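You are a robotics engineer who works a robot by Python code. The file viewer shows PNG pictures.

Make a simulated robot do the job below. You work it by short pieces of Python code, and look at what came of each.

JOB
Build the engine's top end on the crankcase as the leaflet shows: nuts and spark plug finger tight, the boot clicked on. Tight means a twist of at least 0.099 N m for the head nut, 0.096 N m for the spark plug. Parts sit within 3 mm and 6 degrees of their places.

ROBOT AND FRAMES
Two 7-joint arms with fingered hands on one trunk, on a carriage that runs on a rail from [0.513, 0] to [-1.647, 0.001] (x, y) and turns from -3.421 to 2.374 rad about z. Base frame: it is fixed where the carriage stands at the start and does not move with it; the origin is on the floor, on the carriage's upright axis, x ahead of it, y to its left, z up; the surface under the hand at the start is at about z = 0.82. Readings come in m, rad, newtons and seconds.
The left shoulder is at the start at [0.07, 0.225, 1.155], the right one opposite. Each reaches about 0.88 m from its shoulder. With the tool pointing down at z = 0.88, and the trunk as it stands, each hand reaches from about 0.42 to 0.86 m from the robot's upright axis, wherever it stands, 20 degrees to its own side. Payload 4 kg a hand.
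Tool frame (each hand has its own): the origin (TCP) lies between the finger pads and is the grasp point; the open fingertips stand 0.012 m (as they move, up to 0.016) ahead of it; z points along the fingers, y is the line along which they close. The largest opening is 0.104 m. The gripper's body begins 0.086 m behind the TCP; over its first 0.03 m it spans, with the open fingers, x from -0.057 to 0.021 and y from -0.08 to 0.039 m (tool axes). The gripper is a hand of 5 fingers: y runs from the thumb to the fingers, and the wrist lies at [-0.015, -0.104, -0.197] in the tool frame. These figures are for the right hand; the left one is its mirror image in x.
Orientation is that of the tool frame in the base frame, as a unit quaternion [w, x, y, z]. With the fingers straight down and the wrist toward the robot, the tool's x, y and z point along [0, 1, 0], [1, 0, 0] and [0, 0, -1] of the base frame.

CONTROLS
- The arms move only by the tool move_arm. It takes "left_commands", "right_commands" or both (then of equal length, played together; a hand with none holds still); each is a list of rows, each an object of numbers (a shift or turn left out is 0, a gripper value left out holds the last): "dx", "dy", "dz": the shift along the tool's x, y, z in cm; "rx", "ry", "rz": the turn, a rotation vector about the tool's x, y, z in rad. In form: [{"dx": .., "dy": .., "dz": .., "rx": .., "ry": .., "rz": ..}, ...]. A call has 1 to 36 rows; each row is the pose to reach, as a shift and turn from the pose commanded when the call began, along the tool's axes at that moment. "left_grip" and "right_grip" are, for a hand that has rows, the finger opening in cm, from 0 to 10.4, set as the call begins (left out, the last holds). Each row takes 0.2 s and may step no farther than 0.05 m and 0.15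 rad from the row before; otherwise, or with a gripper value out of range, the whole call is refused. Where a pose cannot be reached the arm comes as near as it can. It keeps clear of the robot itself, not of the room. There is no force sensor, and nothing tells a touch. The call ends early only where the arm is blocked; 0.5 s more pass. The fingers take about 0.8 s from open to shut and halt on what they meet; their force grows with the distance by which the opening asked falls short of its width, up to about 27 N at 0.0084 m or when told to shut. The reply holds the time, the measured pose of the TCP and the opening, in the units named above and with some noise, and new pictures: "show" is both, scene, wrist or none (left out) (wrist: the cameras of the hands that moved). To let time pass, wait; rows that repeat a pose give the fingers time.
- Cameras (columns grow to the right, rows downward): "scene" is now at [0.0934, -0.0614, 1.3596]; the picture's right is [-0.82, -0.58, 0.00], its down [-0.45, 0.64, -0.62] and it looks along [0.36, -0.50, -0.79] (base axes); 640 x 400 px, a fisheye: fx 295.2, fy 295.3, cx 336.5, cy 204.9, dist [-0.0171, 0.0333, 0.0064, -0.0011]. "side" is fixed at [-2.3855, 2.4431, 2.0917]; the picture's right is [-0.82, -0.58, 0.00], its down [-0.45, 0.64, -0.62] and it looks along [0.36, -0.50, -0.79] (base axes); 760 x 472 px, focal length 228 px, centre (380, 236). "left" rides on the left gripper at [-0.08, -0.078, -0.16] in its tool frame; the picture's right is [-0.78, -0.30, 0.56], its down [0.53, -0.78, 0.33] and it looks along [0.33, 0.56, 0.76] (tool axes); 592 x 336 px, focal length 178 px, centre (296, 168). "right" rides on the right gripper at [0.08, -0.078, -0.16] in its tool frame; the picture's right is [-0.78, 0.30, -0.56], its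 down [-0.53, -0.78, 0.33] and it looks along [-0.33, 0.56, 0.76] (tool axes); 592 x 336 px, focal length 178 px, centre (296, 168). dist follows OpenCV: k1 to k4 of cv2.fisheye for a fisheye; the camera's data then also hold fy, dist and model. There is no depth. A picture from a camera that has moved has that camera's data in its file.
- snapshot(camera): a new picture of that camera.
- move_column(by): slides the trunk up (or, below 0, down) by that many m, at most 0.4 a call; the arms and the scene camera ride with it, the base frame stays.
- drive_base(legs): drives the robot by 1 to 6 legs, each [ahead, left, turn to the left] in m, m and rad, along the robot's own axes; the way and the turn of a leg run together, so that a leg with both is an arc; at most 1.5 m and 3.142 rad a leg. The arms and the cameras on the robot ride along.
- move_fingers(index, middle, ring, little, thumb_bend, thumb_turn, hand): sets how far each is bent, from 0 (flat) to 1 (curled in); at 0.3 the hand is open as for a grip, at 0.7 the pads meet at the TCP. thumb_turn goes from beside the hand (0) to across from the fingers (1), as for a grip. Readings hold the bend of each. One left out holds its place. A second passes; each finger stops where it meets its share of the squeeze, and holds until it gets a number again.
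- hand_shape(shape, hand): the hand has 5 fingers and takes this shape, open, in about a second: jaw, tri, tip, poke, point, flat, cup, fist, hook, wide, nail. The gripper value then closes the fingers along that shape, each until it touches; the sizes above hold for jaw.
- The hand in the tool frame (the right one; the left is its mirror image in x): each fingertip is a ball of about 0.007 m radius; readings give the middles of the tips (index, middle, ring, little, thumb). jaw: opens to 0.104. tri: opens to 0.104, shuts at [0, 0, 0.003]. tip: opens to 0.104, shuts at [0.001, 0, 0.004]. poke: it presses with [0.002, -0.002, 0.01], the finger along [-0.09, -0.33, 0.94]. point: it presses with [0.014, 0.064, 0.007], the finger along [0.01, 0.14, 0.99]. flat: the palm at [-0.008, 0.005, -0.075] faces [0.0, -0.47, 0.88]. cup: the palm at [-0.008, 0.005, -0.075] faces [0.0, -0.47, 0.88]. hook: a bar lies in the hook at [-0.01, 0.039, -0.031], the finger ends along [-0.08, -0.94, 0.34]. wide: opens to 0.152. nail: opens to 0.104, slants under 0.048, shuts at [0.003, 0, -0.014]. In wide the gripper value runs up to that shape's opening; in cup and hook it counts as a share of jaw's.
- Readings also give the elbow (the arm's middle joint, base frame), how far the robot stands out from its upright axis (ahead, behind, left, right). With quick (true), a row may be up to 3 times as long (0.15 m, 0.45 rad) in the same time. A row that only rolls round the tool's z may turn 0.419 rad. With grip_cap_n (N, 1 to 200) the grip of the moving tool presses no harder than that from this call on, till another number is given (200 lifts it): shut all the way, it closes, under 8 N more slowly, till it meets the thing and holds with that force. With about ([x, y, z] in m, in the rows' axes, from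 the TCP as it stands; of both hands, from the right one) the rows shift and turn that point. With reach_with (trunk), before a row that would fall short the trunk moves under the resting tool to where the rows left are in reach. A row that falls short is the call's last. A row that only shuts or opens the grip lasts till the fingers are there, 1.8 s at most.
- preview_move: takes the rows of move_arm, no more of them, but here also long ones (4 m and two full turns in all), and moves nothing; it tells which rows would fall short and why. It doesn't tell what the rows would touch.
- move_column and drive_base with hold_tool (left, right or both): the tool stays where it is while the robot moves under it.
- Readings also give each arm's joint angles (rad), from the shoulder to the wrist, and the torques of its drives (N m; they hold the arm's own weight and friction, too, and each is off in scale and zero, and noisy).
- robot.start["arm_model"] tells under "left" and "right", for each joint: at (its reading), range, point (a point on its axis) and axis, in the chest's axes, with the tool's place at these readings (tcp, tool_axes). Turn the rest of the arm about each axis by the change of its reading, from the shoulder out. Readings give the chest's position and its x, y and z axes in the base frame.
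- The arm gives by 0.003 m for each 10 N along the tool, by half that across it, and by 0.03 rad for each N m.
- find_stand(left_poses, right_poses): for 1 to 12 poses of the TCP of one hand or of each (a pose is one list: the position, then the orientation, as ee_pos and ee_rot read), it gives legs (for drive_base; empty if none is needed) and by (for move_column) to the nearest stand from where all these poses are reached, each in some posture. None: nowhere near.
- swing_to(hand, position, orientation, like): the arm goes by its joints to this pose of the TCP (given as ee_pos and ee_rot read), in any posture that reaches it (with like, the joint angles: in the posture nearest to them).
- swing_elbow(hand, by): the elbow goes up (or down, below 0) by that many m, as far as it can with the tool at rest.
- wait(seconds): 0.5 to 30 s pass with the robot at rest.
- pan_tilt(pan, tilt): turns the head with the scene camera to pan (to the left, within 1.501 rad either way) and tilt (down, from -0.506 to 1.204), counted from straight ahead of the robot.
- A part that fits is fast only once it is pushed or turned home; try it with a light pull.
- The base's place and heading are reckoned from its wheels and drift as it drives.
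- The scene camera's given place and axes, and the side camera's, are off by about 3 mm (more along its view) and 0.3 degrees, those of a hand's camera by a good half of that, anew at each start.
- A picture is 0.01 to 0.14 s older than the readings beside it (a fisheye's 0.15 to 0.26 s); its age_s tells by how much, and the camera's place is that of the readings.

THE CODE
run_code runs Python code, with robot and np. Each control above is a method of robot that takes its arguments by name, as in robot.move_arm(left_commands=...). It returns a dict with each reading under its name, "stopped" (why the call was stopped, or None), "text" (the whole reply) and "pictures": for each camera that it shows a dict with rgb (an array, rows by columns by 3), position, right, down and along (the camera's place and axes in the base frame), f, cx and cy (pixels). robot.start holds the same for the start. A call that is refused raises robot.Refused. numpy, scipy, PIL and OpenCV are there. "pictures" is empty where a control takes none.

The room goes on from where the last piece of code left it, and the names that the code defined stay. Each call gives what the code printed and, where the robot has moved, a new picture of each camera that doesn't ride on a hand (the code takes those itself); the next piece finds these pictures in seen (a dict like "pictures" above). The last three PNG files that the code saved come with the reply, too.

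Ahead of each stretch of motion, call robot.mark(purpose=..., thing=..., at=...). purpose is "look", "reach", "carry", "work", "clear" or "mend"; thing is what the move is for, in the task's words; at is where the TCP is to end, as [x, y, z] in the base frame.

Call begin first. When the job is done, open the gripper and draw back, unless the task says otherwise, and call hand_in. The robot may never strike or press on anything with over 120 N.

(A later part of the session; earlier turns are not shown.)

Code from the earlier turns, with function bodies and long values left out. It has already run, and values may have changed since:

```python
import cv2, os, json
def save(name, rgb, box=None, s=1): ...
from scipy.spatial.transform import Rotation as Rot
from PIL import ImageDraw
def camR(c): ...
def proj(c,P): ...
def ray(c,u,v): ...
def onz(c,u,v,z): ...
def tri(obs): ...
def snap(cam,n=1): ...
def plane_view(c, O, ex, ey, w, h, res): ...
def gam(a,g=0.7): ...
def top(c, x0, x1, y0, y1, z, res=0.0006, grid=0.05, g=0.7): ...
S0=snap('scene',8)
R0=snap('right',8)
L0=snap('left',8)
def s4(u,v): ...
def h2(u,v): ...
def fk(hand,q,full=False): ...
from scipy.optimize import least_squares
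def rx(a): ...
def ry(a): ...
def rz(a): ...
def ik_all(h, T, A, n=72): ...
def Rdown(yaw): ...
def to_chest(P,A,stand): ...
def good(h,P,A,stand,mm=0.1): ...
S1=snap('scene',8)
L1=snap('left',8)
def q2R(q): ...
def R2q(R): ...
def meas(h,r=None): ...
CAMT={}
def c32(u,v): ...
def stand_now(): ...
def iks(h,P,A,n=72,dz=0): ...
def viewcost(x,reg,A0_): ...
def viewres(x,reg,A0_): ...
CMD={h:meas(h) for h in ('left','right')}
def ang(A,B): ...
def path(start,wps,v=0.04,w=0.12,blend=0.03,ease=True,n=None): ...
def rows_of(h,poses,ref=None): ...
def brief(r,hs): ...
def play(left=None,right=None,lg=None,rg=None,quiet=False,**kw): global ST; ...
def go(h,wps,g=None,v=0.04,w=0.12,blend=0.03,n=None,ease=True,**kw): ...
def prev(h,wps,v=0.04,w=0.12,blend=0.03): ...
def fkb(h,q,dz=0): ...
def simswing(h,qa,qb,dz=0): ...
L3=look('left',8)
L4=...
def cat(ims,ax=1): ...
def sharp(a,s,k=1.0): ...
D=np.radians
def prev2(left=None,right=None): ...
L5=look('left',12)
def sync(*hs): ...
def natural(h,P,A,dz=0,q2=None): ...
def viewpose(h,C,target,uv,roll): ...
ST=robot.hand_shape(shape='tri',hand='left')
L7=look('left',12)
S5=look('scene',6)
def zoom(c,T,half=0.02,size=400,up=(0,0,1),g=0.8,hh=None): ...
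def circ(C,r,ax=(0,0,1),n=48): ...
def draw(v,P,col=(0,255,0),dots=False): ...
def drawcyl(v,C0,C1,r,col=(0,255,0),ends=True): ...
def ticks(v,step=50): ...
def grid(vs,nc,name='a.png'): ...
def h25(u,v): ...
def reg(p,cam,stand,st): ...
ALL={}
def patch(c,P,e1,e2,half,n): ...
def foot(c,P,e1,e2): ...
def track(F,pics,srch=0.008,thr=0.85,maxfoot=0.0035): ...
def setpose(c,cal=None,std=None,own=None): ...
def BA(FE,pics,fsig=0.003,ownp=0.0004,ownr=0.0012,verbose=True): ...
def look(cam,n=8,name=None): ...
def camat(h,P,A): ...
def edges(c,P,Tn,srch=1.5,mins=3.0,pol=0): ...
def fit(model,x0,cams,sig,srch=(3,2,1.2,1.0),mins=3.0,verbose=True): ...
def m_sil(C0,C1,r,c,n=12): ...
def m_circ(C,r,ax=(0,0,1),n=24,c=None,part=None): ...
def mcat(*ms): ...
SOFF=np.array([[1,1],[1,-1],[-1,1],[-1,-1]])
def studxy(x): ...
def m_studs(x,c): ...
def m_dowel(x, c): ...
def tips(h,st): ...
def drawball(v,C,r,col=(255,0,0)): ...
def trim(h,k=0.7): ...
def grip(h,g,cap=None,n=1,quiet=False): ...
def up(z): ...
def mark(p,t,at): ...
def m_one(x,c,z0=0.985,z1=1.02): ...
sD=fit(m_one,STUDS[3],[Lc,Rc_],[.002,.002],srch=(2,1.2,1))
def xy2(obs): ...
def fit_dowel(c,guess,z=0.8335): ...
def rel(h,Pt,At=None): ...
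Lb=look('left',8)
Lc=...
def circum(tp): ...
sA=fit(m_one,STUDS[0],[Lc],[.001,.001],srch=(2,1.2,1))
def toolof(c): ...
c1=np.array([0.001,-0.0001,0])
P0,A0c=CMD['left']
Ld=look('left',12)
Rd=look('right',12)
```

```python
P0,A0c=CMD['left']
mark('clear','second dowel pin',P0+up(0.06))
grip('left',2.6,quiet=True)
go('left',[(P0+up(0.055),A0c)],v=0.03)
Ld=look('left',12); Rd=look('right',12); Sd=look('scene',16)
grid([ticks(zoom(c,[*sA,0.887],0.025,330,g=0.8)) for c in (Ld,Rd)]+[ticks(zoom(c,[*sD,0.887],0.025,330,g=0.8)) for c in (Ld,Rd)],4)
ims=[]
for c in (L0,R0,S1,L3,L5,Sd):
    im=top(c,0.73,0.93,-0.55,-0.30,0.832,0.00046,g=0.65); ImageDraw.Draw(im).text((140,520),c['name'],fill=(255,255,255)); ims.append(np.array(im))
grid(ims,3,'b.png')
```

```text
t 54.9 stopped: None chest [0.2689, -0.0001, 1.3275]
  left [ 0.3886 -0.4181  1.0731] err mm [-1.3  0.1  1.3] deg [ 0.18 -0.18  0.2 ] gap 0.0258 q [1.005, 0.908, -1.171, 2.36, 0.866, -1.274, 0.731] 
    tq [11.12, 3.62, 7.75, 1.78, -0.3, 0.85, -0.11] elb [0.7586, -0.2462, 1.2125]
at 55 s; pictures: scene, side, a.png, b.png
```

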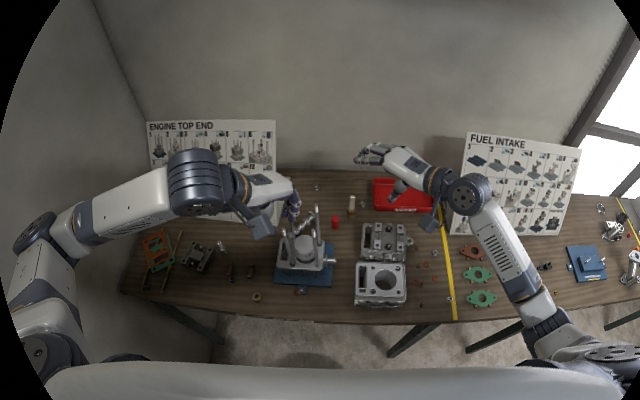

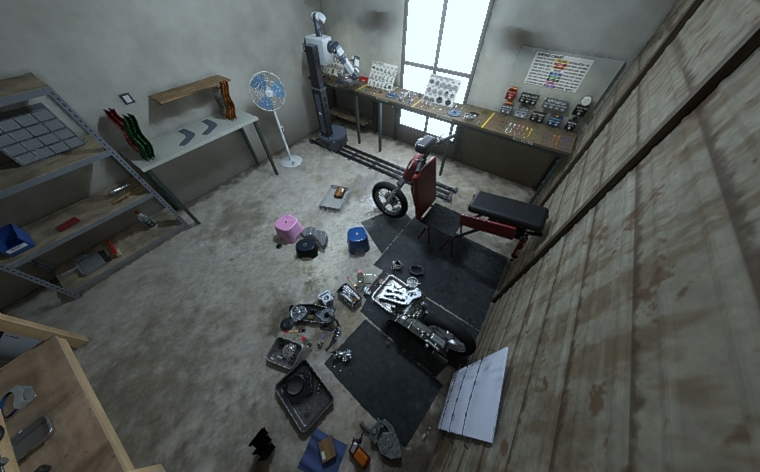

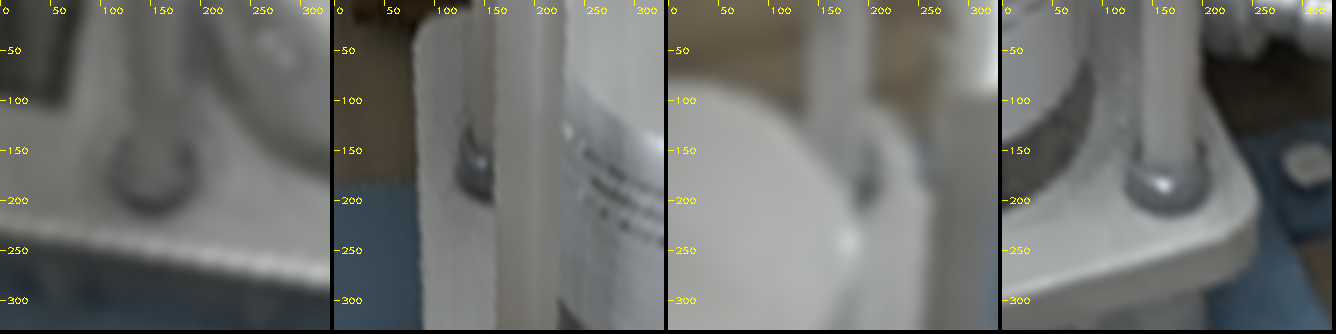

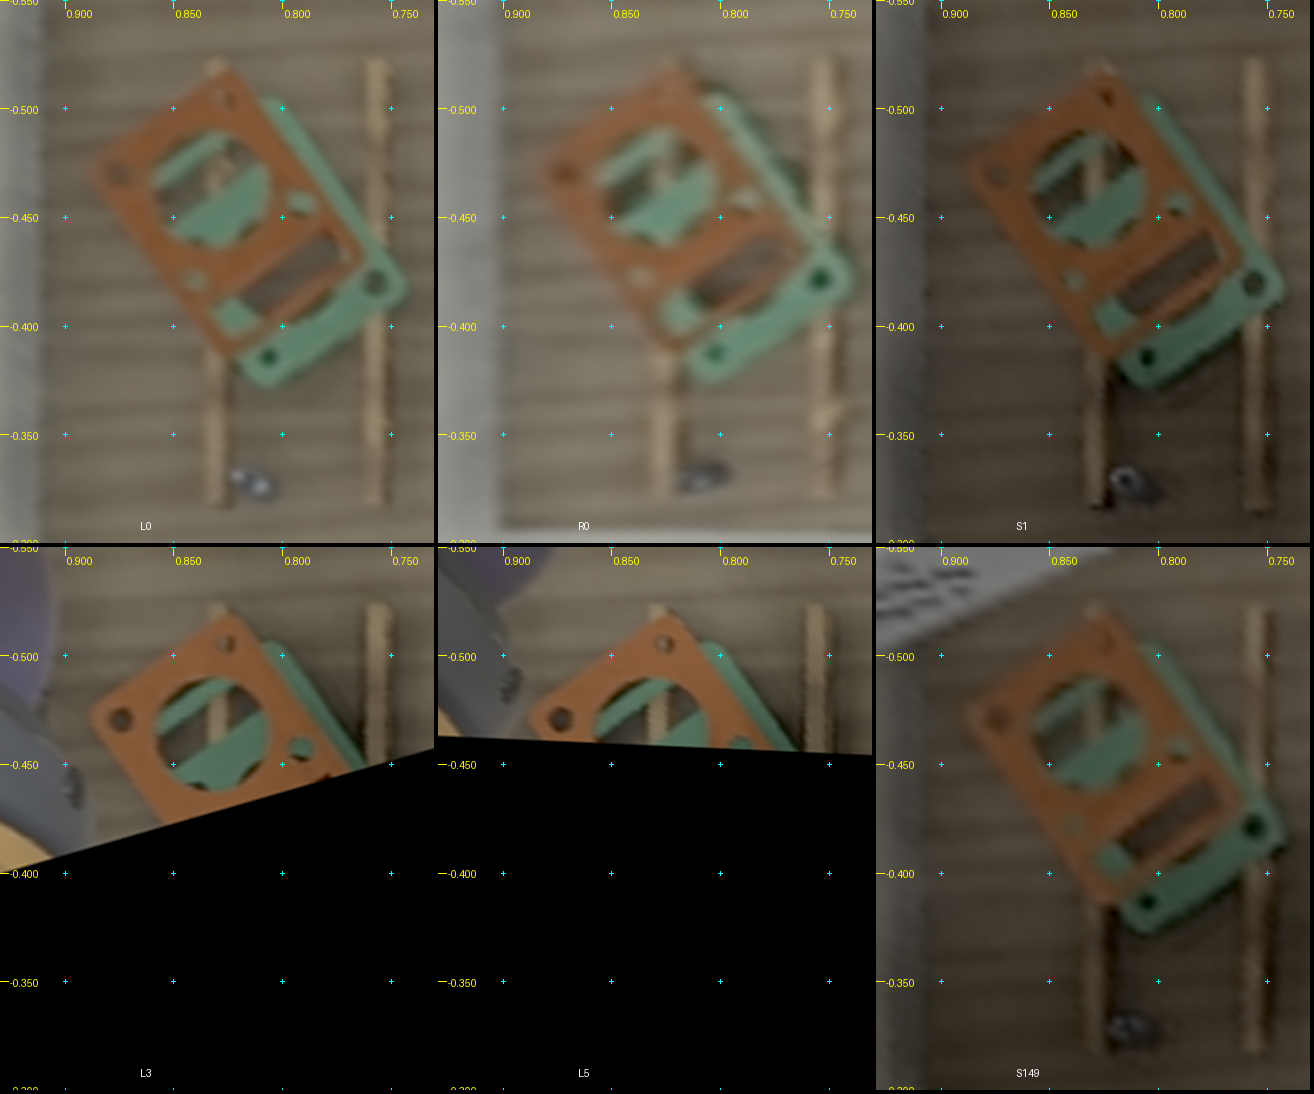

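```python
def m_corner(x,c): return np.linspace([x[0],x[1],1.12],[x[0],x[1],1.35],20),np.tile([0,0,1.],(20,1))
vs=[ticks(zoom(c,[0.94,-0.80,1.2],0.12,320,g=0.8)) for c in (L3,L5,R0,S5)]
Ts=onz(S0,101,348,0.3); print(Ts)
print('socket',tri([(S0,103,351),(R0,*h2(128,70)),(L0,*h2(598,431))]))
vs+=[ticks(zoom(c,[0.672,-0.44,0.84],0.06,320,g=0.6)) for c in (L7,L0,R0,Rd)]
grid(vs,4)
for c in (L3,L5,R0,S5): print(c['position'])
```

```text
[0.9267 0.4468 0.3   ]
socket (array([0.9253, 0.4607, 0.2835]), [[-1.4, 0.3], [1.1, 0.3], [0.7, 0.4]])
[ 0.5943 -0.3654  1.1626]
[ 0.6035 -0.3834  1.0955]
[ 0.2825 -0.4542  1.3406]
[ 0.2704 -0.1244  1.5248]
at 55 s; pictures: a.png
```

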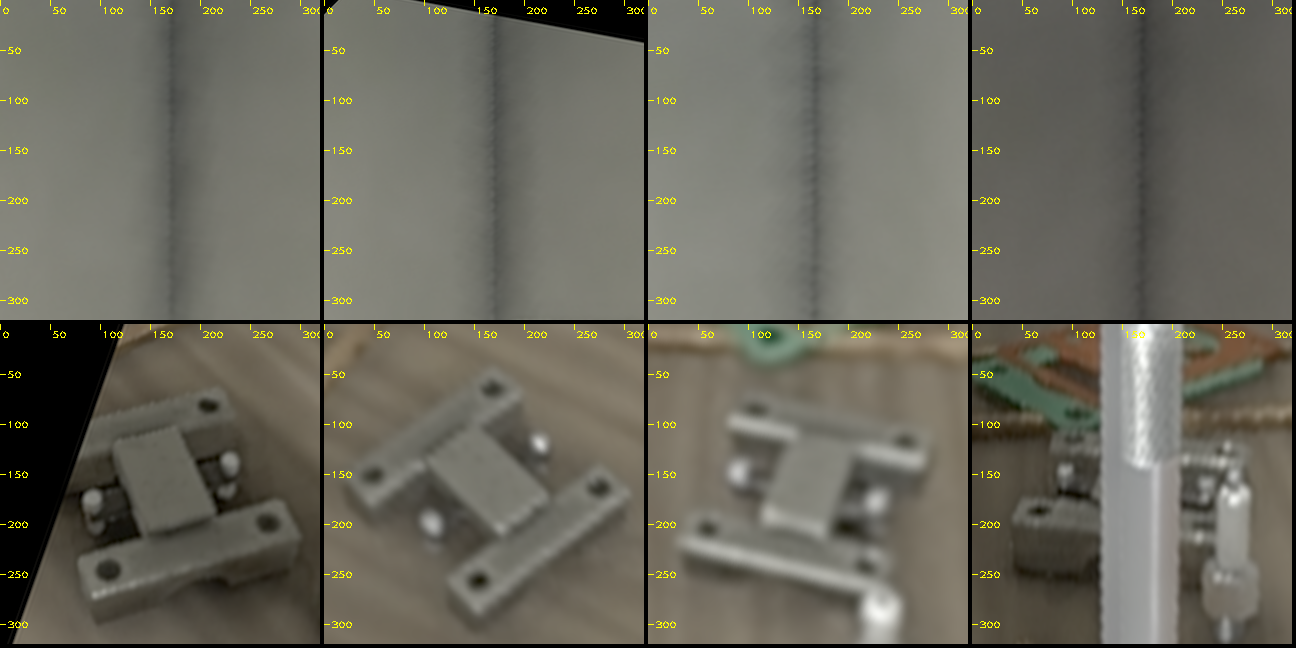

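```python
print('corner',xy2([(vs[0],172,160),(vs[1],172,160),(vs[2],167,160),(vs[3],170,160)]))
a,b,c_,d=vs[4:]
for nm,obs in [('h far +x',[(a,209,82),(b,168,66),(c_,257,116)]),('h far -x',[(a,267,199),(b,276,164)]),('h near -x',[(a,108,246),(b,155,257),(c_,59,205),(d,68,187)]),('h near +x',[(b,49,151),(c_,106,86),(d,100,115)]),('adj far',[(a,230,138),(b,216,119),(c_,228,177),(d,235,165)]),('adj near',[(a,92,175),(b,108,198),(c_,90,148),(d,93,149)]),('bridge',[(a,158,209),(b,178,208),(c_,113,189)]),('bridge2',[(a,215,187),(b,225,169)]),('bridge3',[(a,176,103),(b,155,103)])]:
    print(nm,tri(obs))
def m_rrect(C,u,v,x0,x1,y0,y1,r,n=8):
    P=[];T=[]
    for (p,q,t) in [((x0+r,y0),(x1-r,y0),u),((x1,y0+r),(x1,y1-r),v),((x1-r,y1),(x0+r,y1),-u),((x0,y1-r),(x0,y0+r),-v)]:
        for s in np.linspace(0.03,0.97,n): w=np.array(p)*(1-s)+np.array(q)*s; P.append(C+w[0]*u+w[1]*v); T.append(t)
    return np.array(P),np.array(T)
GD=dict(x0=-0.040,x1=0.072,w=0.040,rb=0.027,s0=0.045,s1=0.063,sw=0.031,rbig=0.0064,rs=0.0047)
def frame6(x): R=Rot.from_rotvec([x[4],x[5],0]).as_matrix()@rz(x[3]); return np.array(x[:3]),R
def m_gasket(x,c,G=None):
    G=G or GD; C,R=frame6(x); u,v,n=R.T
    ms=[m_rrect(C,u,v,G['x0'],G['x1'],-G['w'],G['w'],0.007,10),m_circ(C,G['rb'],n,28),m_rrect(C,u,v,G['s0'],G['s1'],G.get('sa',-G['sw']),G['sw'],0.002,5)]
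    for k,(i,j) in enumerate(SOFF): ms.append(m_circ(C+0.03*(i*u+j*v),G['rbig'] if i==j else G['rs'],n,10))
    return mcat(*ms)
keys=list(GD)
def m_g2(x,c): return m_gasket(x[:6],c,dict(zip(keys,x[6:])))
xo=fit(m_g2,[0.833,-0.463,0.832,D(125.6),0,0]+list(GD.values()),[L0,R0,S1,L1,L3,L4,L5,Sd],[.004,.004,.004,.05,.03,.03]+[.002]*9,srch=(1.5,1,0.8),mins=2); print(xo[:6],np.degrees(xo[3]),dict(zip(keys,xo[6:].round(4))))
GO=dict(zip(keys,xo[6:]))
vs=[]
for c in (L0,S1,L3):
    v=zoom(c,[0.82,-0.45,0.83],0.08,440,g=0.6); draw(v,m_g2(xo,c)[0],dots=True); vs.append(v)
grid(vs,3)
```

```text
corner [ 0.9284 -0.8   ]
h far +x (array([ 0.6927, -0.4765,  0.8418]), [[-1.4, 0.1], [0.9, -0.9], [0.1, 0.6]])
h far -x (array([ 0.6335, -0.4604,  0.845 ]), [[-0.1, 0.1], [0.0, -0.1]])
h near -x (array([ 0.6494, -0.4045,  0.8413]), [[1.1, 0.6], [0.4, -0.6], [1.5, -1.8], [-2.7, 1.1]])
h near +x (array([ 0.7069, -0.4184,  0.8419]), [[1.1, 1.2], [1.1, -2.2], [-0.8, 0.8]])
adj far (array([ 0.6643, -0.4668,  0.8411]), [[-0.3, 2.5], [0.2, -0.7], [2.9, -0.9], [-2.2, -0.6]])
adj near (array([ 0.6771, -0.4144,  0.8421]), [[1.3, 2.4], [0.9, 0.4], [2.1, -4.5], [-2.2, 1.2]])
bridge (array([ 0.6516, -0.4241,  0.8467]), [[-4.8, -1.6], [2.9, -0.7], [0.9, 2.0]])
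bridge2 (array([ 0.6482, -0.4482,  0.8443]), [[-0.1, 0.1], [0.0, -0.1]])
bridge3 (array([ 0.684 , -0.4548,  0.8506]), [[-0.9, 1.2], [0.5, -1.4]])
  fit [('L0', 128, 0.23), ('R0', 121, 0.21), ('S1', 125, 0.15), ('L1', 126, 0.17), ('L3', 80, 0.11), ('L4', 36, 0.2), ('L5', 56, 0.1), ('S149', 124, 0.16)]
[ 0.8353 -0.465   0.8284  2.1949 -0.009  -0.0042] 125.75702659347711 {'x0': np.float64(-0.0421), 'x1': np.float64(0.0704), 'w': np.float64(0.0423), 'rb': np.float64(0.0265), 's0': np.float64(0.0454), 's1': np.float64(0.0618), 'sw': np.float64(0.0326), 'rbig': np.float64(0.0057), 'rs': np.float64(0.0046)}
at 55 s; pictures: a.png
```

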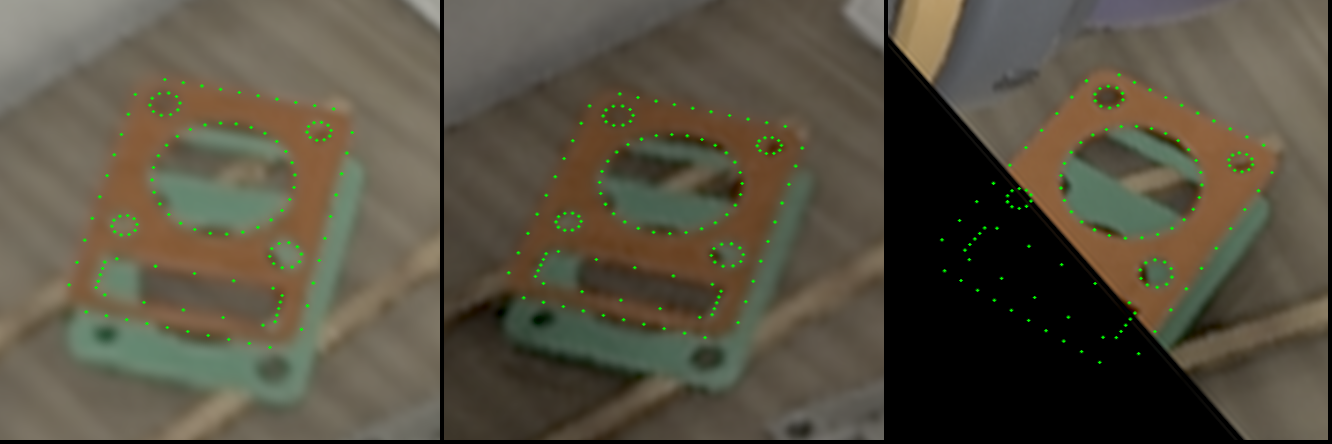

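```python
def est(h,c=None):
    """best tool pose from the reading and a picture of the same instant"""
    P,A=meas(h)
    if c is None: c=dict(cam=h); p=robot.snapshot(camera=h)['pictures'][h]; c['raw']=(np.array(p['position'],float),camR(p))
    P2,A2=toolof(c); return 0.4*P+0.6*P2,Rot.from_matrix([A,A2]).mean([0.3,0.7]).as_matrix()
def trim(h,k=0.7):
    P,A=est(h); P0,A0_=CMD[h]
    CMD[h]=(P0+k*(P-P0),Rot.from_rotvec(k*0.7*Rot.from_matrix(A@A0_.T).as_rotvec()).as_matrix()@A0_)
def rel(h,Pt,At=None,c=None):
    P,A=est(h,c); P0,A0_=CMD[h]
    return (P0+(np.asarray(Pt)-P), A0_ if At is None else At@A.T@A0_)
trim('left',0.5)
Co,Ro=frame6(xo); Ag=Rdown(xo[3]-np.pi); Pg=Co+Ro[:,0]*0.0005; Pg[2]=0.8325
mark('reach','head gasket (lies on the base gasket)',Pg)
go('left',[(np.array([0.47,-0.425,1.085]),Rdown(D(-115))),(np.array([0.76,-0.455,0.97]),Rdown(D(-62))),(Pg+up(0.04),Ag)],g=9.3,v=0.04,blend=0.04)
Le=look('left',12); print(ST['left_fingertips'])
xo2=fit(lambda x,c:m_gasket(x,c,GO),xo[:6],[Le],[.003,.003,.0003,.03,.003,.003],srch=(2.5,1.5,1),mins=2); print(xo2,np.degrees(xo2[3]))
v=zoom(Le,[0.82,-0.45,0.835],0.085,640,g=0.6); draw(v,m_gasket(xo2,Le,GO)[0],dots=True)
for t in tips('left',ST)[[0,1,4]]: drawball(v,t,0.007)
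grid([v,zoom(Le,[0.672,-0.44,0.84],0.06,640,g=0.6)],2)
```

```text
t 58.2 stopped: None chest [0.2692, -0.0004, 1.3264]
  left [ 0.8344 -0.4681  0.8705] err mm [-0.6 -3.5 -2. ] deg [ 0.04  0.25 -0.01] gap 0.0937 q [0.623, 1.328, -1.232, 1.555, 0.557, -0.682, 1.395] 
    tq [7.97, 12.61, 8.12, 0.64, -0.43, 0.32, 0.01] elb [0.8238, -0.1128, 1.2477]
[[-0.0083, 0.0533, 0.0043], [0.0086, 0.0537, 0.0043], [0.0247, -0.0069, -0.0548], [0.0366, -0.0076, -0.062], [0.0001, -0.0551, 0.0034]]
  fit [('L150', 112, 0.22)]
[ 0.8344 -0.4626  0.8288  2.1947 -0.0073 -0.0061] 125.7485872444719
at 58 s; pictures: scene, side, a.png
```

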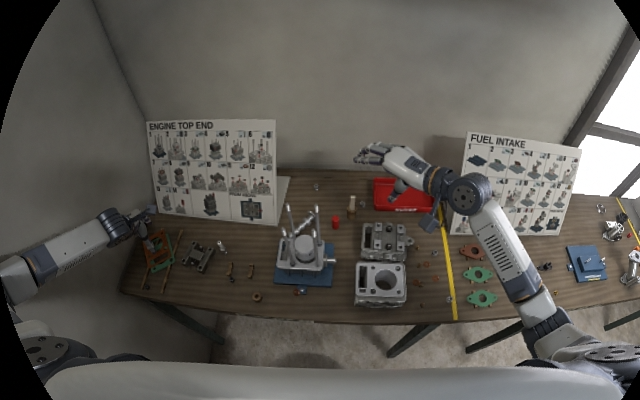

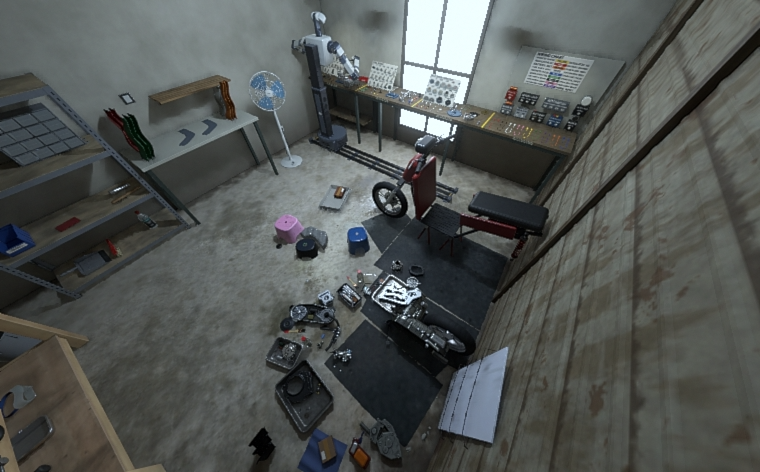

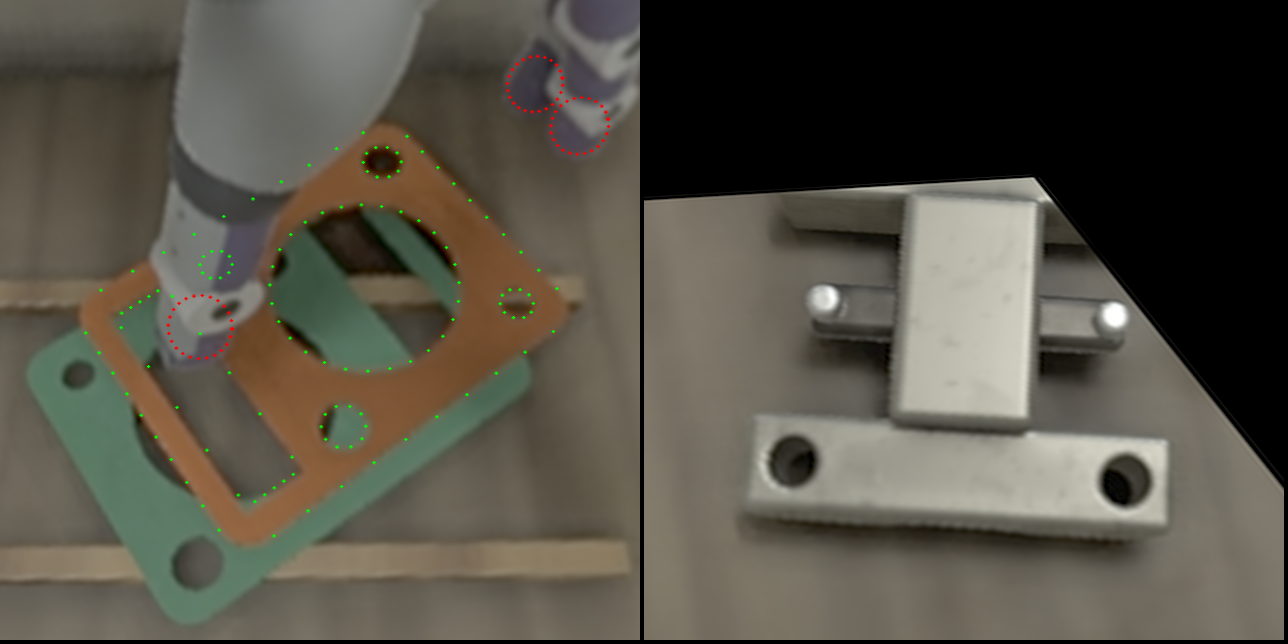

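```python
def relc(h,c,Pt,At=None):
    """command that brings the tool to Pt, At as seen in picture c (taken at the present pose)"""
    P,A=toolof(c); P0,A0_=CMD[h]
    return (P0+(np.asarray(Pt)-P), A0_ if At is None else At@A.T@A0_)
Co,Ro=frame6(xo2); Ag=Rdown(xo2[3]-np.pi); Pg=Co-Ro[:,0]*0.0008; Pg[2]=0.8325
t=relc('left',Le,Pg,Ag)
go('left',[(t[0]+up(0.02),t[1]),t],v=0.011,blend=0.005)
Lf=look('left',8); print(toolof(Lf)[0],Pg)
r=grip('left',0,cap=7)
Lg=look('left',12)
vs=[]
for c in (Lf,Lg):
    v=zoom(c,[0.825,-0.455,0.83],0.075,640,g=0.6); draw(v,m_gasket(xo2,c,GO)[0],dots=True); vs.append(v)
grid(vs,2)
```

```text
t 59.8 stopped: None chest [0.2686, 0.0005, 1.3266]
  left [ 0.8347 -0.4646  0.838 ] err mm [-1.3 -3.   4.6] deg [ 0.34  0.74 -0.02] gap 0.0929 q [0.576, 1.269, -1.237, 1.471, 0.506, -0.628, 1.431] 
    tq [4.91, 10.11, 3.92, 0.59, -0.07, 0.09, -0.16] elb [0.8193, -0.1177, 1.2306]
[ 0.8351 -0.4627  0.8379] [ 0.8348 -0.4632  0.8325]
t 60.4 stopped: None chest [0.2682, 0.0016, 1.3266]
  left [ 0.833  -0.4608  0.8373] err mm [-3.   0.8  3.9] deg [ 0.63  0.95 -0.02] gap 0.0846 q [0.579, 1.271, -1.239, 1.475, 0.52, -0.63, 1.419] 
    tq [5.2, 9.78, 4.51, -0.32, -0.22, 0.26, -0.1] elb [0.8193, -0.1202, 1.2296]
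   tips [[-0.0092, 0.0501, 0.0036], [0.0086, 0.049, 0.0036], [0.0247, -0.0069, -0.0548], [0.0366, -0.0076, -0.062], [-0.0001, -0.0541, 0.0015]]
at 60 s; pictures: scene, side, a.png
```

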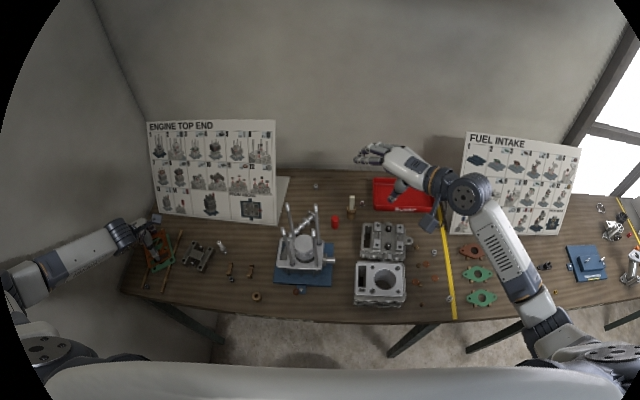

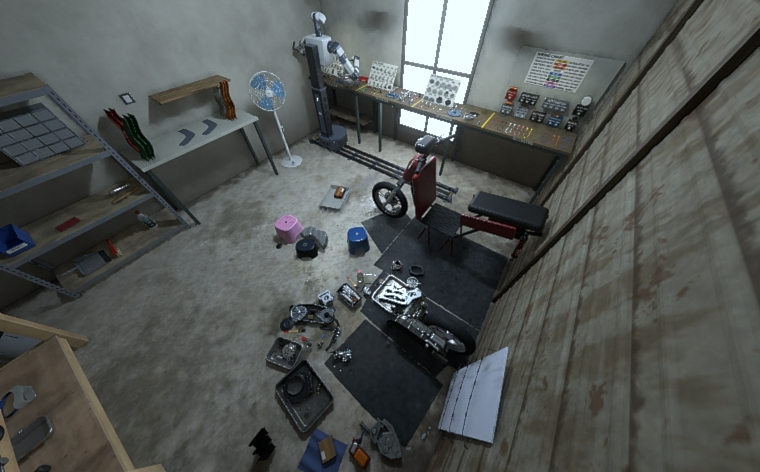

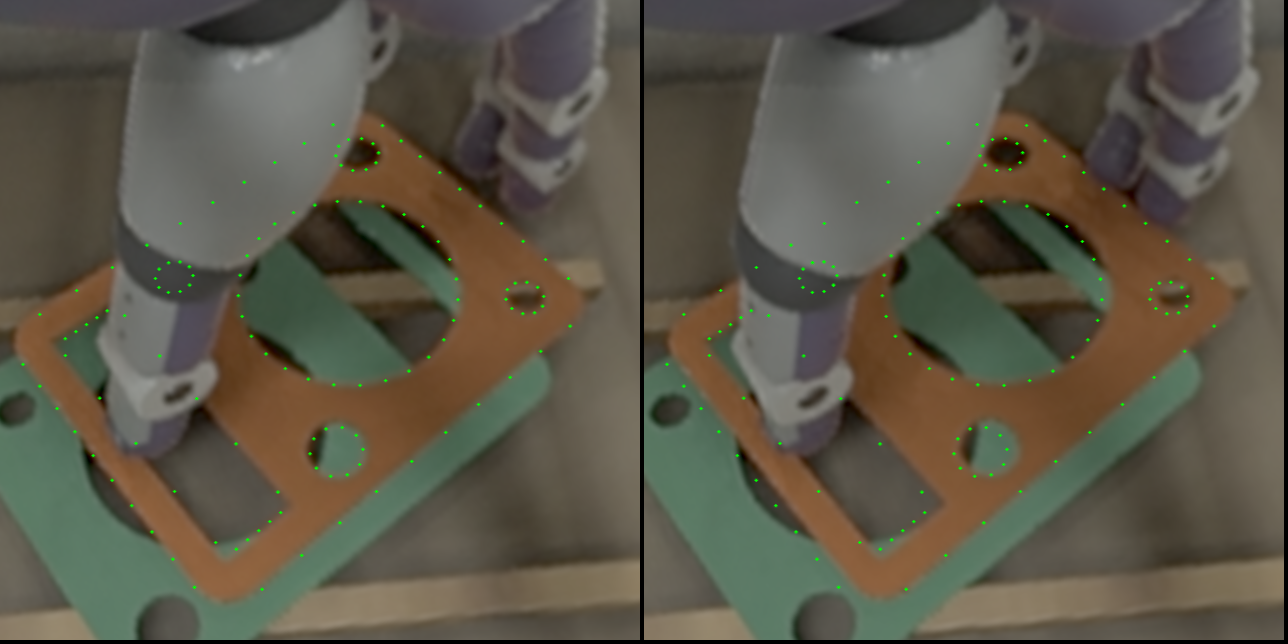

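```python
def toolview(c,x=0.0,y0=-0.08,y1=0.08,z0=-0.04,z1=0.025,res=0.00013,g=0.6):
    P,A=toolof(c); a=plane_view(c,P+A@[x,y0,z0],A[:,1],A[:,2],y1-y0,z1-z0,res)
    im=gam(a,g).astype(np.uint8).copy()
    for y in np.arange(np.ceil(y0*100),y1*100):
        for z in np.arange(np.ceil(z0*100),z1*100):
            p=(int((y/100-y0)/res),int((z/100-z0)/res)); cv2.circle(im,p,1,(0,255,255),-1)
        cv2.putText(im,'%d'%y,(int((y/100-y0)/res),10),cv2.FONT_HERSHEY_PLAIN,0.8,(255,255,0),1)
    for z in np.arange(np.ceil(z0*100),z1*100): cv2.putText(im,'%d'%z,(0,int((z/100-z0)/res)+4),cv2.FONT_HERSHEY_PLAIN,0.8,(255,255,0),1)
    for t in np.array(c['st'][c['cam']+'_fingertips']):
        if abs(t[0]-x)<0.004: cv2.circle(im,(int((t[1]-y0)/res),int((t[2]-z0)/res)),int(0.007/res),(255,0,0),1)
    return im
grid([toolview(Lf,0,-0.08,-0.03),toolview(Lg,0,-0.08,-0.03),toolview(Le,-0.0085,0.03,0.08)],3)
for c in (Lf,Lg):
    x=fit(lambda x,c:m_gasket(x,c,GO),xo2,[c],[.003,.003,.0003,.03,.003,.003],srch=(2.5,1.5,1),mins=2); P,A=toolof(c); C,R=frame6(x)
    print(x,[(A.T@(C+R[:,0]*s-P)*1000).round(1) for s in (GO['x0'],GO['s0'],GO['s1'])])
```

```text
fit [('L151', 102, 0.24)]
[ 0.8347 -0.4626  0.8292  2.1905 -0.007  -0.0067] [array([-0.4, 41.9,  8. ]), array([ -0.1, -45.6,   9.6]), array([ -0.1, -62. ,   9.9])]
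  fit [('L152', 103, 0.2)]
[ 0.8355 -0.4645  0.8284  2.1957 -0.0047 -0.004 ] [array([-0.3, 45. ,  8.3]), array([ -0.4, -42.5,  10.1]), array([ -0.4, -58.9,  10.4])]
at 60 s; pictures: a.png
```

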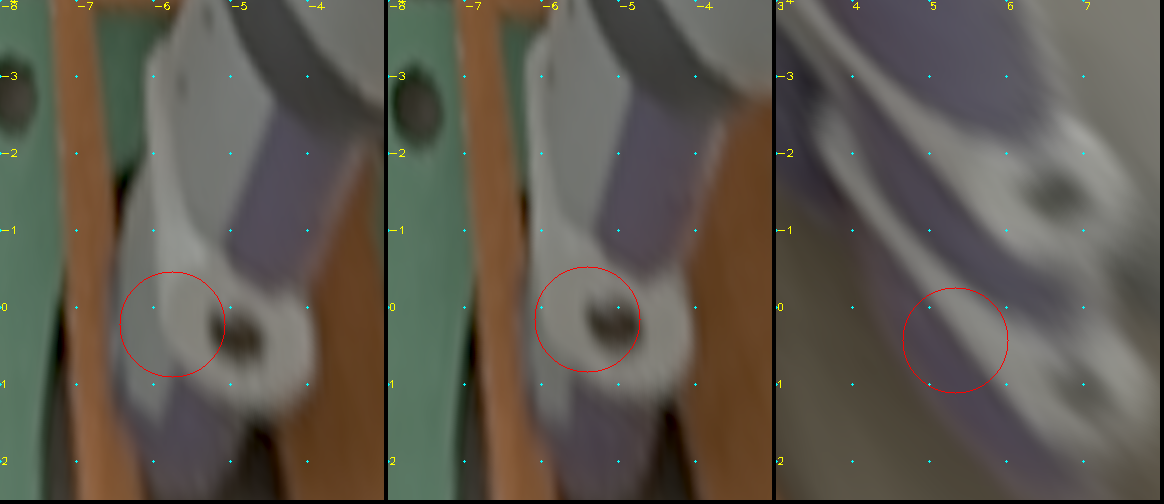

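```python
mark('mend','head gasket: centre the thumb in its slot',CMD['left'][0]+up(0.008))
P0,A0c=CMD['left']
play(left=[(P0+up(0.005),A0c),(P0+up(0.009),A0c),(P0+up(0.009),A0c)],lg=9.0)
Lf=look('left',12); print(ST['left_fingertips'])
def gask_in_tool(c,x0,G):
    x=fit(lambda x,c:m_gasket(x,c,G),x0,[c],[.003,.003,.0005,.03,.005,.005],srch=(2.5,1.5,1),mins=2); P,A=toolof(c); C,R=frame6(x)
    print(x,[(A.T@(C+R[:,0]*s-P)*1000).round(1) for s in (G['x0'],G['s0'],G['s1'])]); return x
xo3=gask_in_tool(Lf,xo2,GO)
v=zoom(Lf,[0.825,-0.455,0.83],0.075,500,g=0.6); draw(v,m_gasket(xo3,Lf,GO)[0],dots=True)
grid([toolview(Lf,0,-0.08,-0.03),v],3)
```

```text
t 61.4 stopped: None chest [0.2686, -0.0005, 1.3267]
  left [ 0.8361 -0.4626  0.8412] err mm [ 0.1 -1.  -1.2] deg [ 0.04  0.16 -0.02] gap 0.0907 q [0.571, 1.283, -1.23, 1.492, 0.487, -0.635, 1.447] 
    tq [8.0, 12.85, 7.81, 0.63, -0.43, 0.3, -0.01] elb [0.821, -0.1153, 1.234]
[[-0.0094, 0.0521, 0.0039], [0.009, 0.052, 0.0045], [0.0247, -0.0069, -0.0548], [0.0366, -0.0076, -0.062], [-0.0002, -0.0531, 0.0023]]
  fit [('L153', 110, 0.26)]
[ 0.8352 -0.4637  0.8292  2.1948 -0.0036 -0.0051] [array([-1.7, 43.4, 11.9]), array([ -1.7, -44. ,  12.4]), array([ -1.7, -60.5,  12.5])]
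at 61 s; pictures: scene, side, a.png
```

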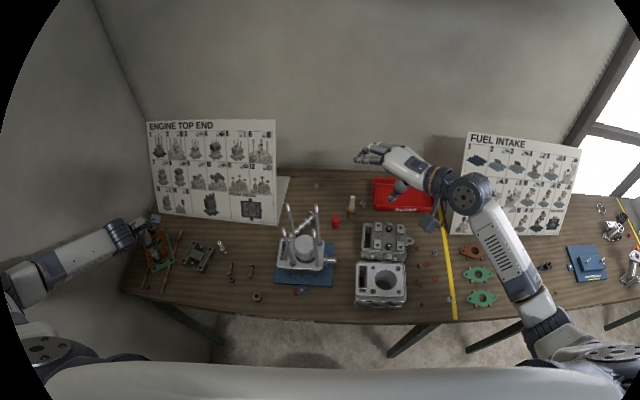

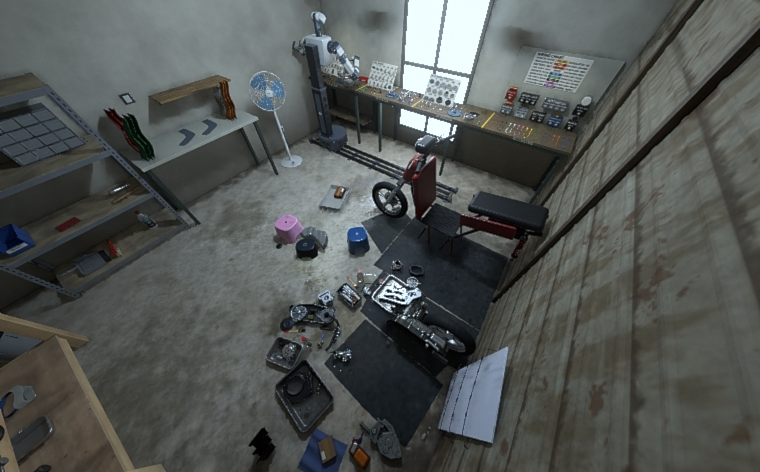

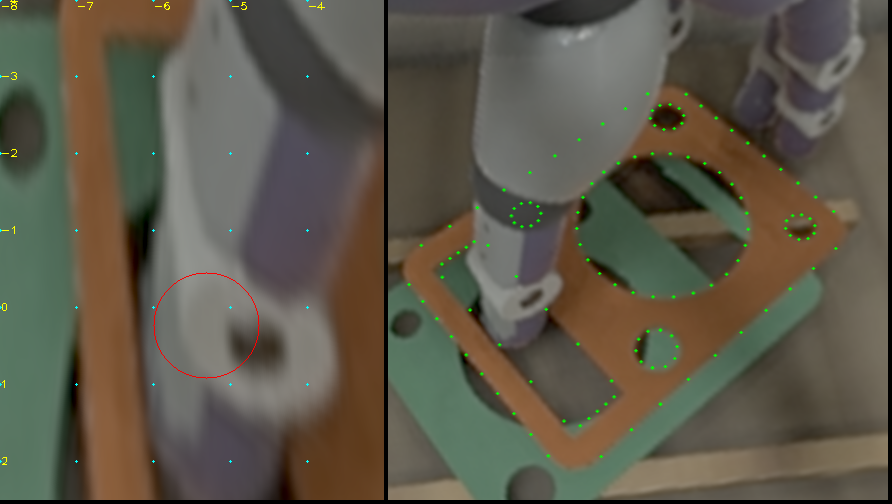

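```python
P0,A0c=CMD['left']; s=A0c[:,1]*0.0018
mark('reach','head gasket',P0+s-up(0.008))
play(left=[(P0+s,A0c),(P0+s-up(0.002),A0c),(P0+s-up(0.005),A0c),(P0+s-up(0.008),A0c)])
Lf=look('left',12); print(ST['left_fingertips'],toolof(Lf)[0])
xo3=gask_in_tool(Lf,xo2,GO)
v=zoom(Lf,[0.825,-0.455,0.83],0.075,500,g=0.6); draw(v,m_gasket(xo3,Lf,GO)[0],dots=True)
grid([toolview(Lf,0,-0.08,-0.03),v],3)
```

```text
t 62.6 stopped: None chest [0.2687, -0.0004, 1.3268]
  left [ 0.8365 -0.4653  0.833 ] err mm [-0.6 -2.2 -1.4] deg [ 0.01  0.27 -0.24] gap 0.0914 q [0.565, 1.262, -1.23, 1.463, 0.482, -0.623, 1.443] 
    tq [8.17, 12.01, 7.58, 0.09, -0.4, 0.33, -0.01] elb [0.8168, -0.1179, 1.2313]
[[-0.0094, 0.0521, 0.0039], [0.009, 0.052, 0.0045], [0.0247, -0.0069, -0.0548], [0.0365, -0.0074, -0.0618], [0.0002, -0.0545, 0.0024]] [ 0.837  -0.4635  0.8333]
  fit [('L154', 102, 0.19)]
[ 0.8351 -0.4638  0.8286  2.1919 -0.0014 -0.0029] [array([-1.7, 41.2,  4.5]), array([ -1.8, -46.3,   4.9]), array([ -1.8, -62.7,   5. ])]
at 63 s; pictures: scene, side, a.png
```

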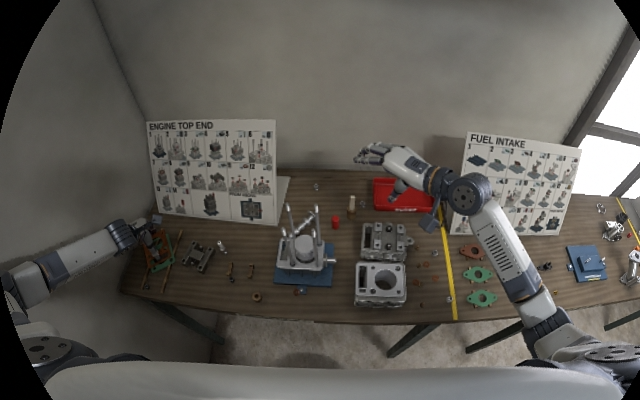

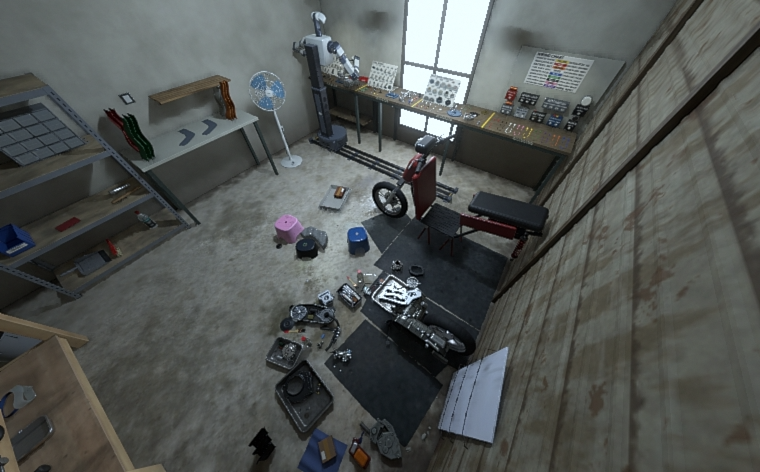

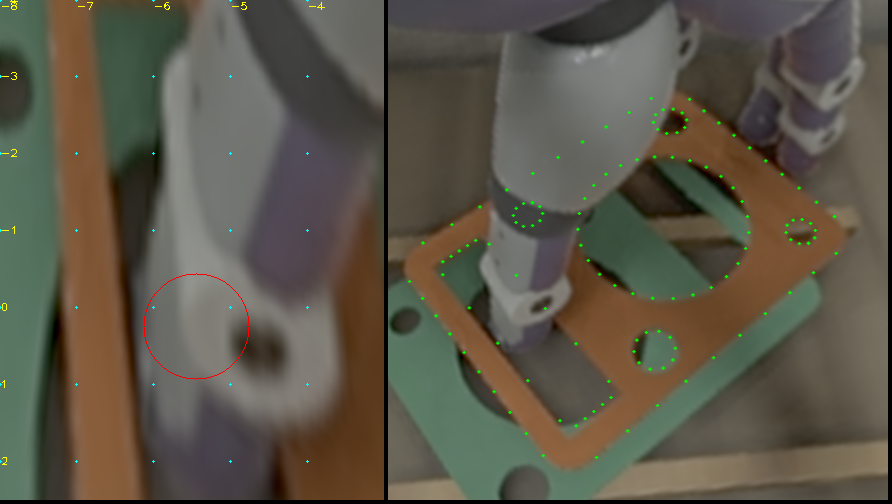

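```python
P0,A0c=CMD['left']
play(left=[(P0-up(0.001),A0c)]*3,lg=0,grip_cap_n=6)
print(ST['left_fingertips'])
mark('carry','head gasket: set it aside on the cam holder',[0.671,-0.44,0.85])
P0,A0c=CMD['left']
play(left=[(P0+up(z),A0c) for z in (0.003,0.008,0.016,0.026,0.038,0.048)])
Lg=look('left',12); print(ST['left_fingertips'])
P,A=toolof(Lg); Pf,Af=toolof(Lf); x0=xo3.copy(); x0[:3]+=P-Pf+A[:,1]*0.002+up(0.001)
xo4=gask_in_tool(Lg,x0,GO)
def m_holder(x,c):
    C,R=frame6(x[:6]); u,v,n=R.T; ms=[m_circ(C+0.03*(i*u+j*v),x[6],n,12) for i,j in SOFF]
    for i in (-1,1): ms.append(m_rrect(C+0.03*i*u,u,v,-x[7],x[7],-x[8],x[8],0.001,6))
    return mcat(*ms)
xh=fit(m_holder,[0.6706,-0.440,0.8425,D(-16),0,0,0.0047,0.008,0.038],[Le,Lg,L7,L0,R0],[.003,.003,.003,.05,.001,.001,.001,.001,.002],srch=(2,1.5,1),mins=2); print(xh,np.degrees(xh[3]))
v=zoom(Lg,[0.82,-0.45,0.86],0.1,600,g=0.6); draw(v,m_gasket(xo4,Lg,GO)[0],dots=True)
v2=zoom(Le,[0.672,-0.44,0.84],0.06,300,g=0.6); draw(v2,m_holder(xh,Le)[0],dots=True)
v3=zoom(L7,[0.672,-0.44,0.84],0.06,300,g=0.6); draw(v3,m_holder(xh,L7)[0],dots=True)
save('a.png',cat([v['rgb'],cat([v2['rgb'],v3['rgb']],0)]))
```

```text
t 63.6 stopped: None chest [0.2688, -0.0005, 1.3268]
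  left [ 0.8375 -0.4639  0.8319] err mm [ 0.4 -0.8 -1.5] deg [-0.07  0.13 -0.03] gap 0.0821 q [0.564, 1.258, -1.23, 1.459, 0.476, -0.621, 1.449] 
    tq [7.77, 12.28, 7.33, 0.72, -0.34, 0.31, -0.01] elb [0.8201, -0.1191, 1.2282]
[[-0.0077, 0.0451, 0.0043], [0.0089, 0.0458, 0.0041], [0.0247, -0.0073, -0.0593], [0.0355, -0.008, -0.0652], [-0.0004, -0.0495, 0.003]]
t 65.4 stopped: None chest [0.2688, -0.0004, 1.3268]
  left [ 0.8393 -0.4657  0.8794] err mm [ 2.2 -2.6 -2. ] deg [-0.03  0.02 -0.03] gap 0.0747 q [0.606, 1.351, -1.203, 1.574, 0.571, -0.686, 1.377] 
    tq [8.59, 11.94, 8.29, 0.64, -0.36, 0.38, -0.03] elb [0.8283, -0.1063, 1.2541]
[[-0.0085, 0.0443, 0.0049], [0.0093, 0.0408, 0.0038], [0.0258, -0.0057, -0.0655], [0.0377, -0.0052, -0.0693], [0.0, -0.0473, 0.003]]
  fit [('L155', 71, 0.44)]
[ 0.8367 -0.4662  0.8772  2.1867  0.0027 -0.0031] [array([-2. , 43.3,  3.3]), array([ -1.4, -44.2,   3. ]), array([ -1.3, -60.6,   3. ])]
  fit [('L150', 39, 0.52), ('L155', 40, 0.36), ('L7', 73, 0.21), ('L0', 96, 0.13), ('R0', 96, 0.23)]
[ 0.671  -0.4402  0.8416 -0.2464 -0.0001  0.0004  0.004   0.0089  0.0388] -14.119393133179301
at 65 s; pictures: scene, side, a.png
```

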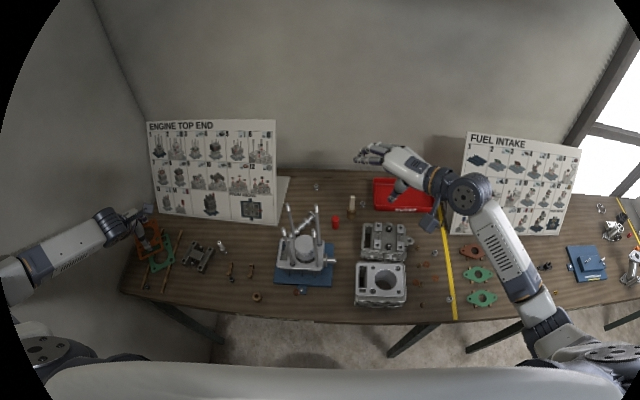

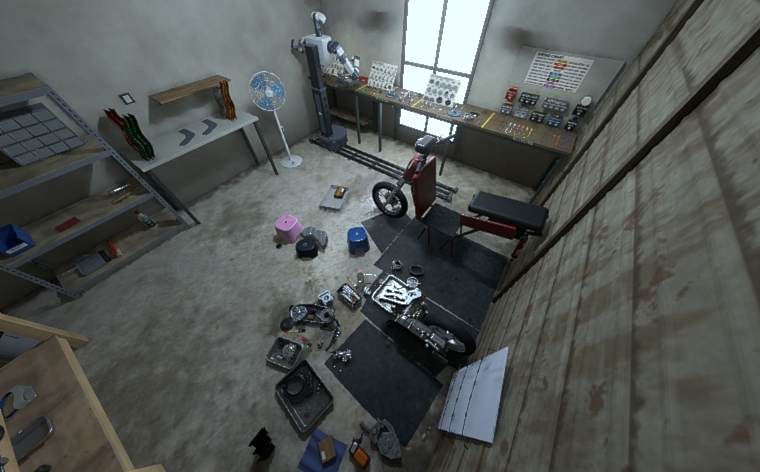

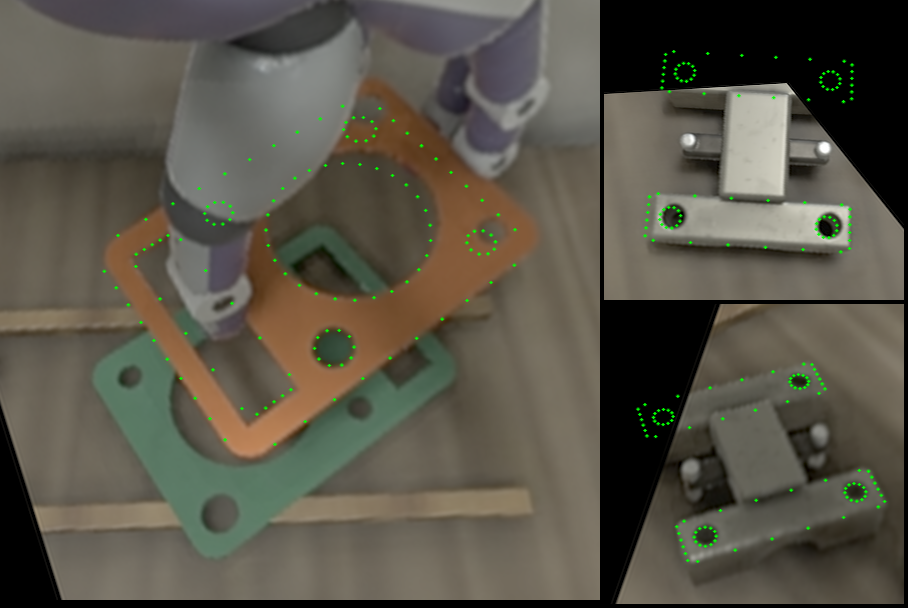

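```python
def pnp(obs,x0,sig):
    # obs: (view, object point, u, v)
    def f(x):
        C,R=frame6(x); return np.r_[np.concatenate([(proj(v,C+R@np.array(p,float))-[a,b])/(v['f']/1000) for v,p,a,b in obs]),(x-x0)/np.array(sig)*0.3]
    s=least_squares(f,np.array(x0,float),x_scale=sig); print('  pnp',s.fun[:-6].round(1)); return s.x
x1=pnp([(v,(0.03,0.03,0),335,347),(v,(-0.03,0.03,0),492,231),(v,(-0.03,-0.03,0),366,108),(v,(GO['s1'],0.0326,0),248,415),(v,(GO['s1'],-0.0326,0),130,256),(v,(GO['s0'],0.0326,0),298,388)],xo4,[.01,.01,.01,.1,.2,.2])
Sg=look('scene',12)
xo4=fit(lambda x,c:m_gasket(x,c,GO),x1,[Lg],[.003,.003,.003,.03,.05,.05],srch=(1.5,1),mins=2)
def inhand(c,x):
    P,A=toolof(c); C,R=frame6(x); return A.T@(C-P),A.T@R
pI,RI=inhand(Lg,xo4); print(xo4,pI,'\n',RI,[((pI+RI[:,0]*s)*1000).round(1) for s in (GO['x0'],GO['s0'])])
v=zoom(Lg,[0.82,-0.45,0.86],0.1,600,g=0.6); draw(v,m_gasket(xo4,Lg,GO)[0],dots=True)
GG=dict(GO)
xg=fit(lambda x,c:m_gasket(x,c,GG),[0.799,-0.4273,0.827,D(-54),0,0],[Lg],[.003,.003,.0005,.05,.003,.003],srch=(3,2,1.2),mins=2); print(xg,np.degrees(xg[3]))
draw(v,m_gasket(xg,Lg,GG)[0],(255,0,255),dots=True)
grid([v,zoom(look('right',12),[0.82,-0.45,0.86],0.1,600,g=0.6)],2)
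```

```text
pnp [-0.7 -1.8 -1.2 -0.6  0.7  0.9  1.5  8.6  1.7 -2.3 -1.9 -5.1]
  fit [('L155', 103, 0.14)]
[ 0.8355 -0.467   0.8835  2.1589 -0.094  -0.0779] [-0.0032  0.0012 -0.0032] 
 [[ 0.0348 -0.9994 -0.0088]
 [-0.9923 -0.0335 -0.1192]
 [ 0.1188  0.0129 -0.9928]] [array([-4.7, 43. , -8.2]), array([ -1.6, -43.9,   2.2])]
  fit [('L155', 110, 0.23)]
[ 0.7999 -0.4286  0.8278 -0.966  -0.0012 -0.0019] -55.34715409493662
at 65 s; pictures: a.png
```

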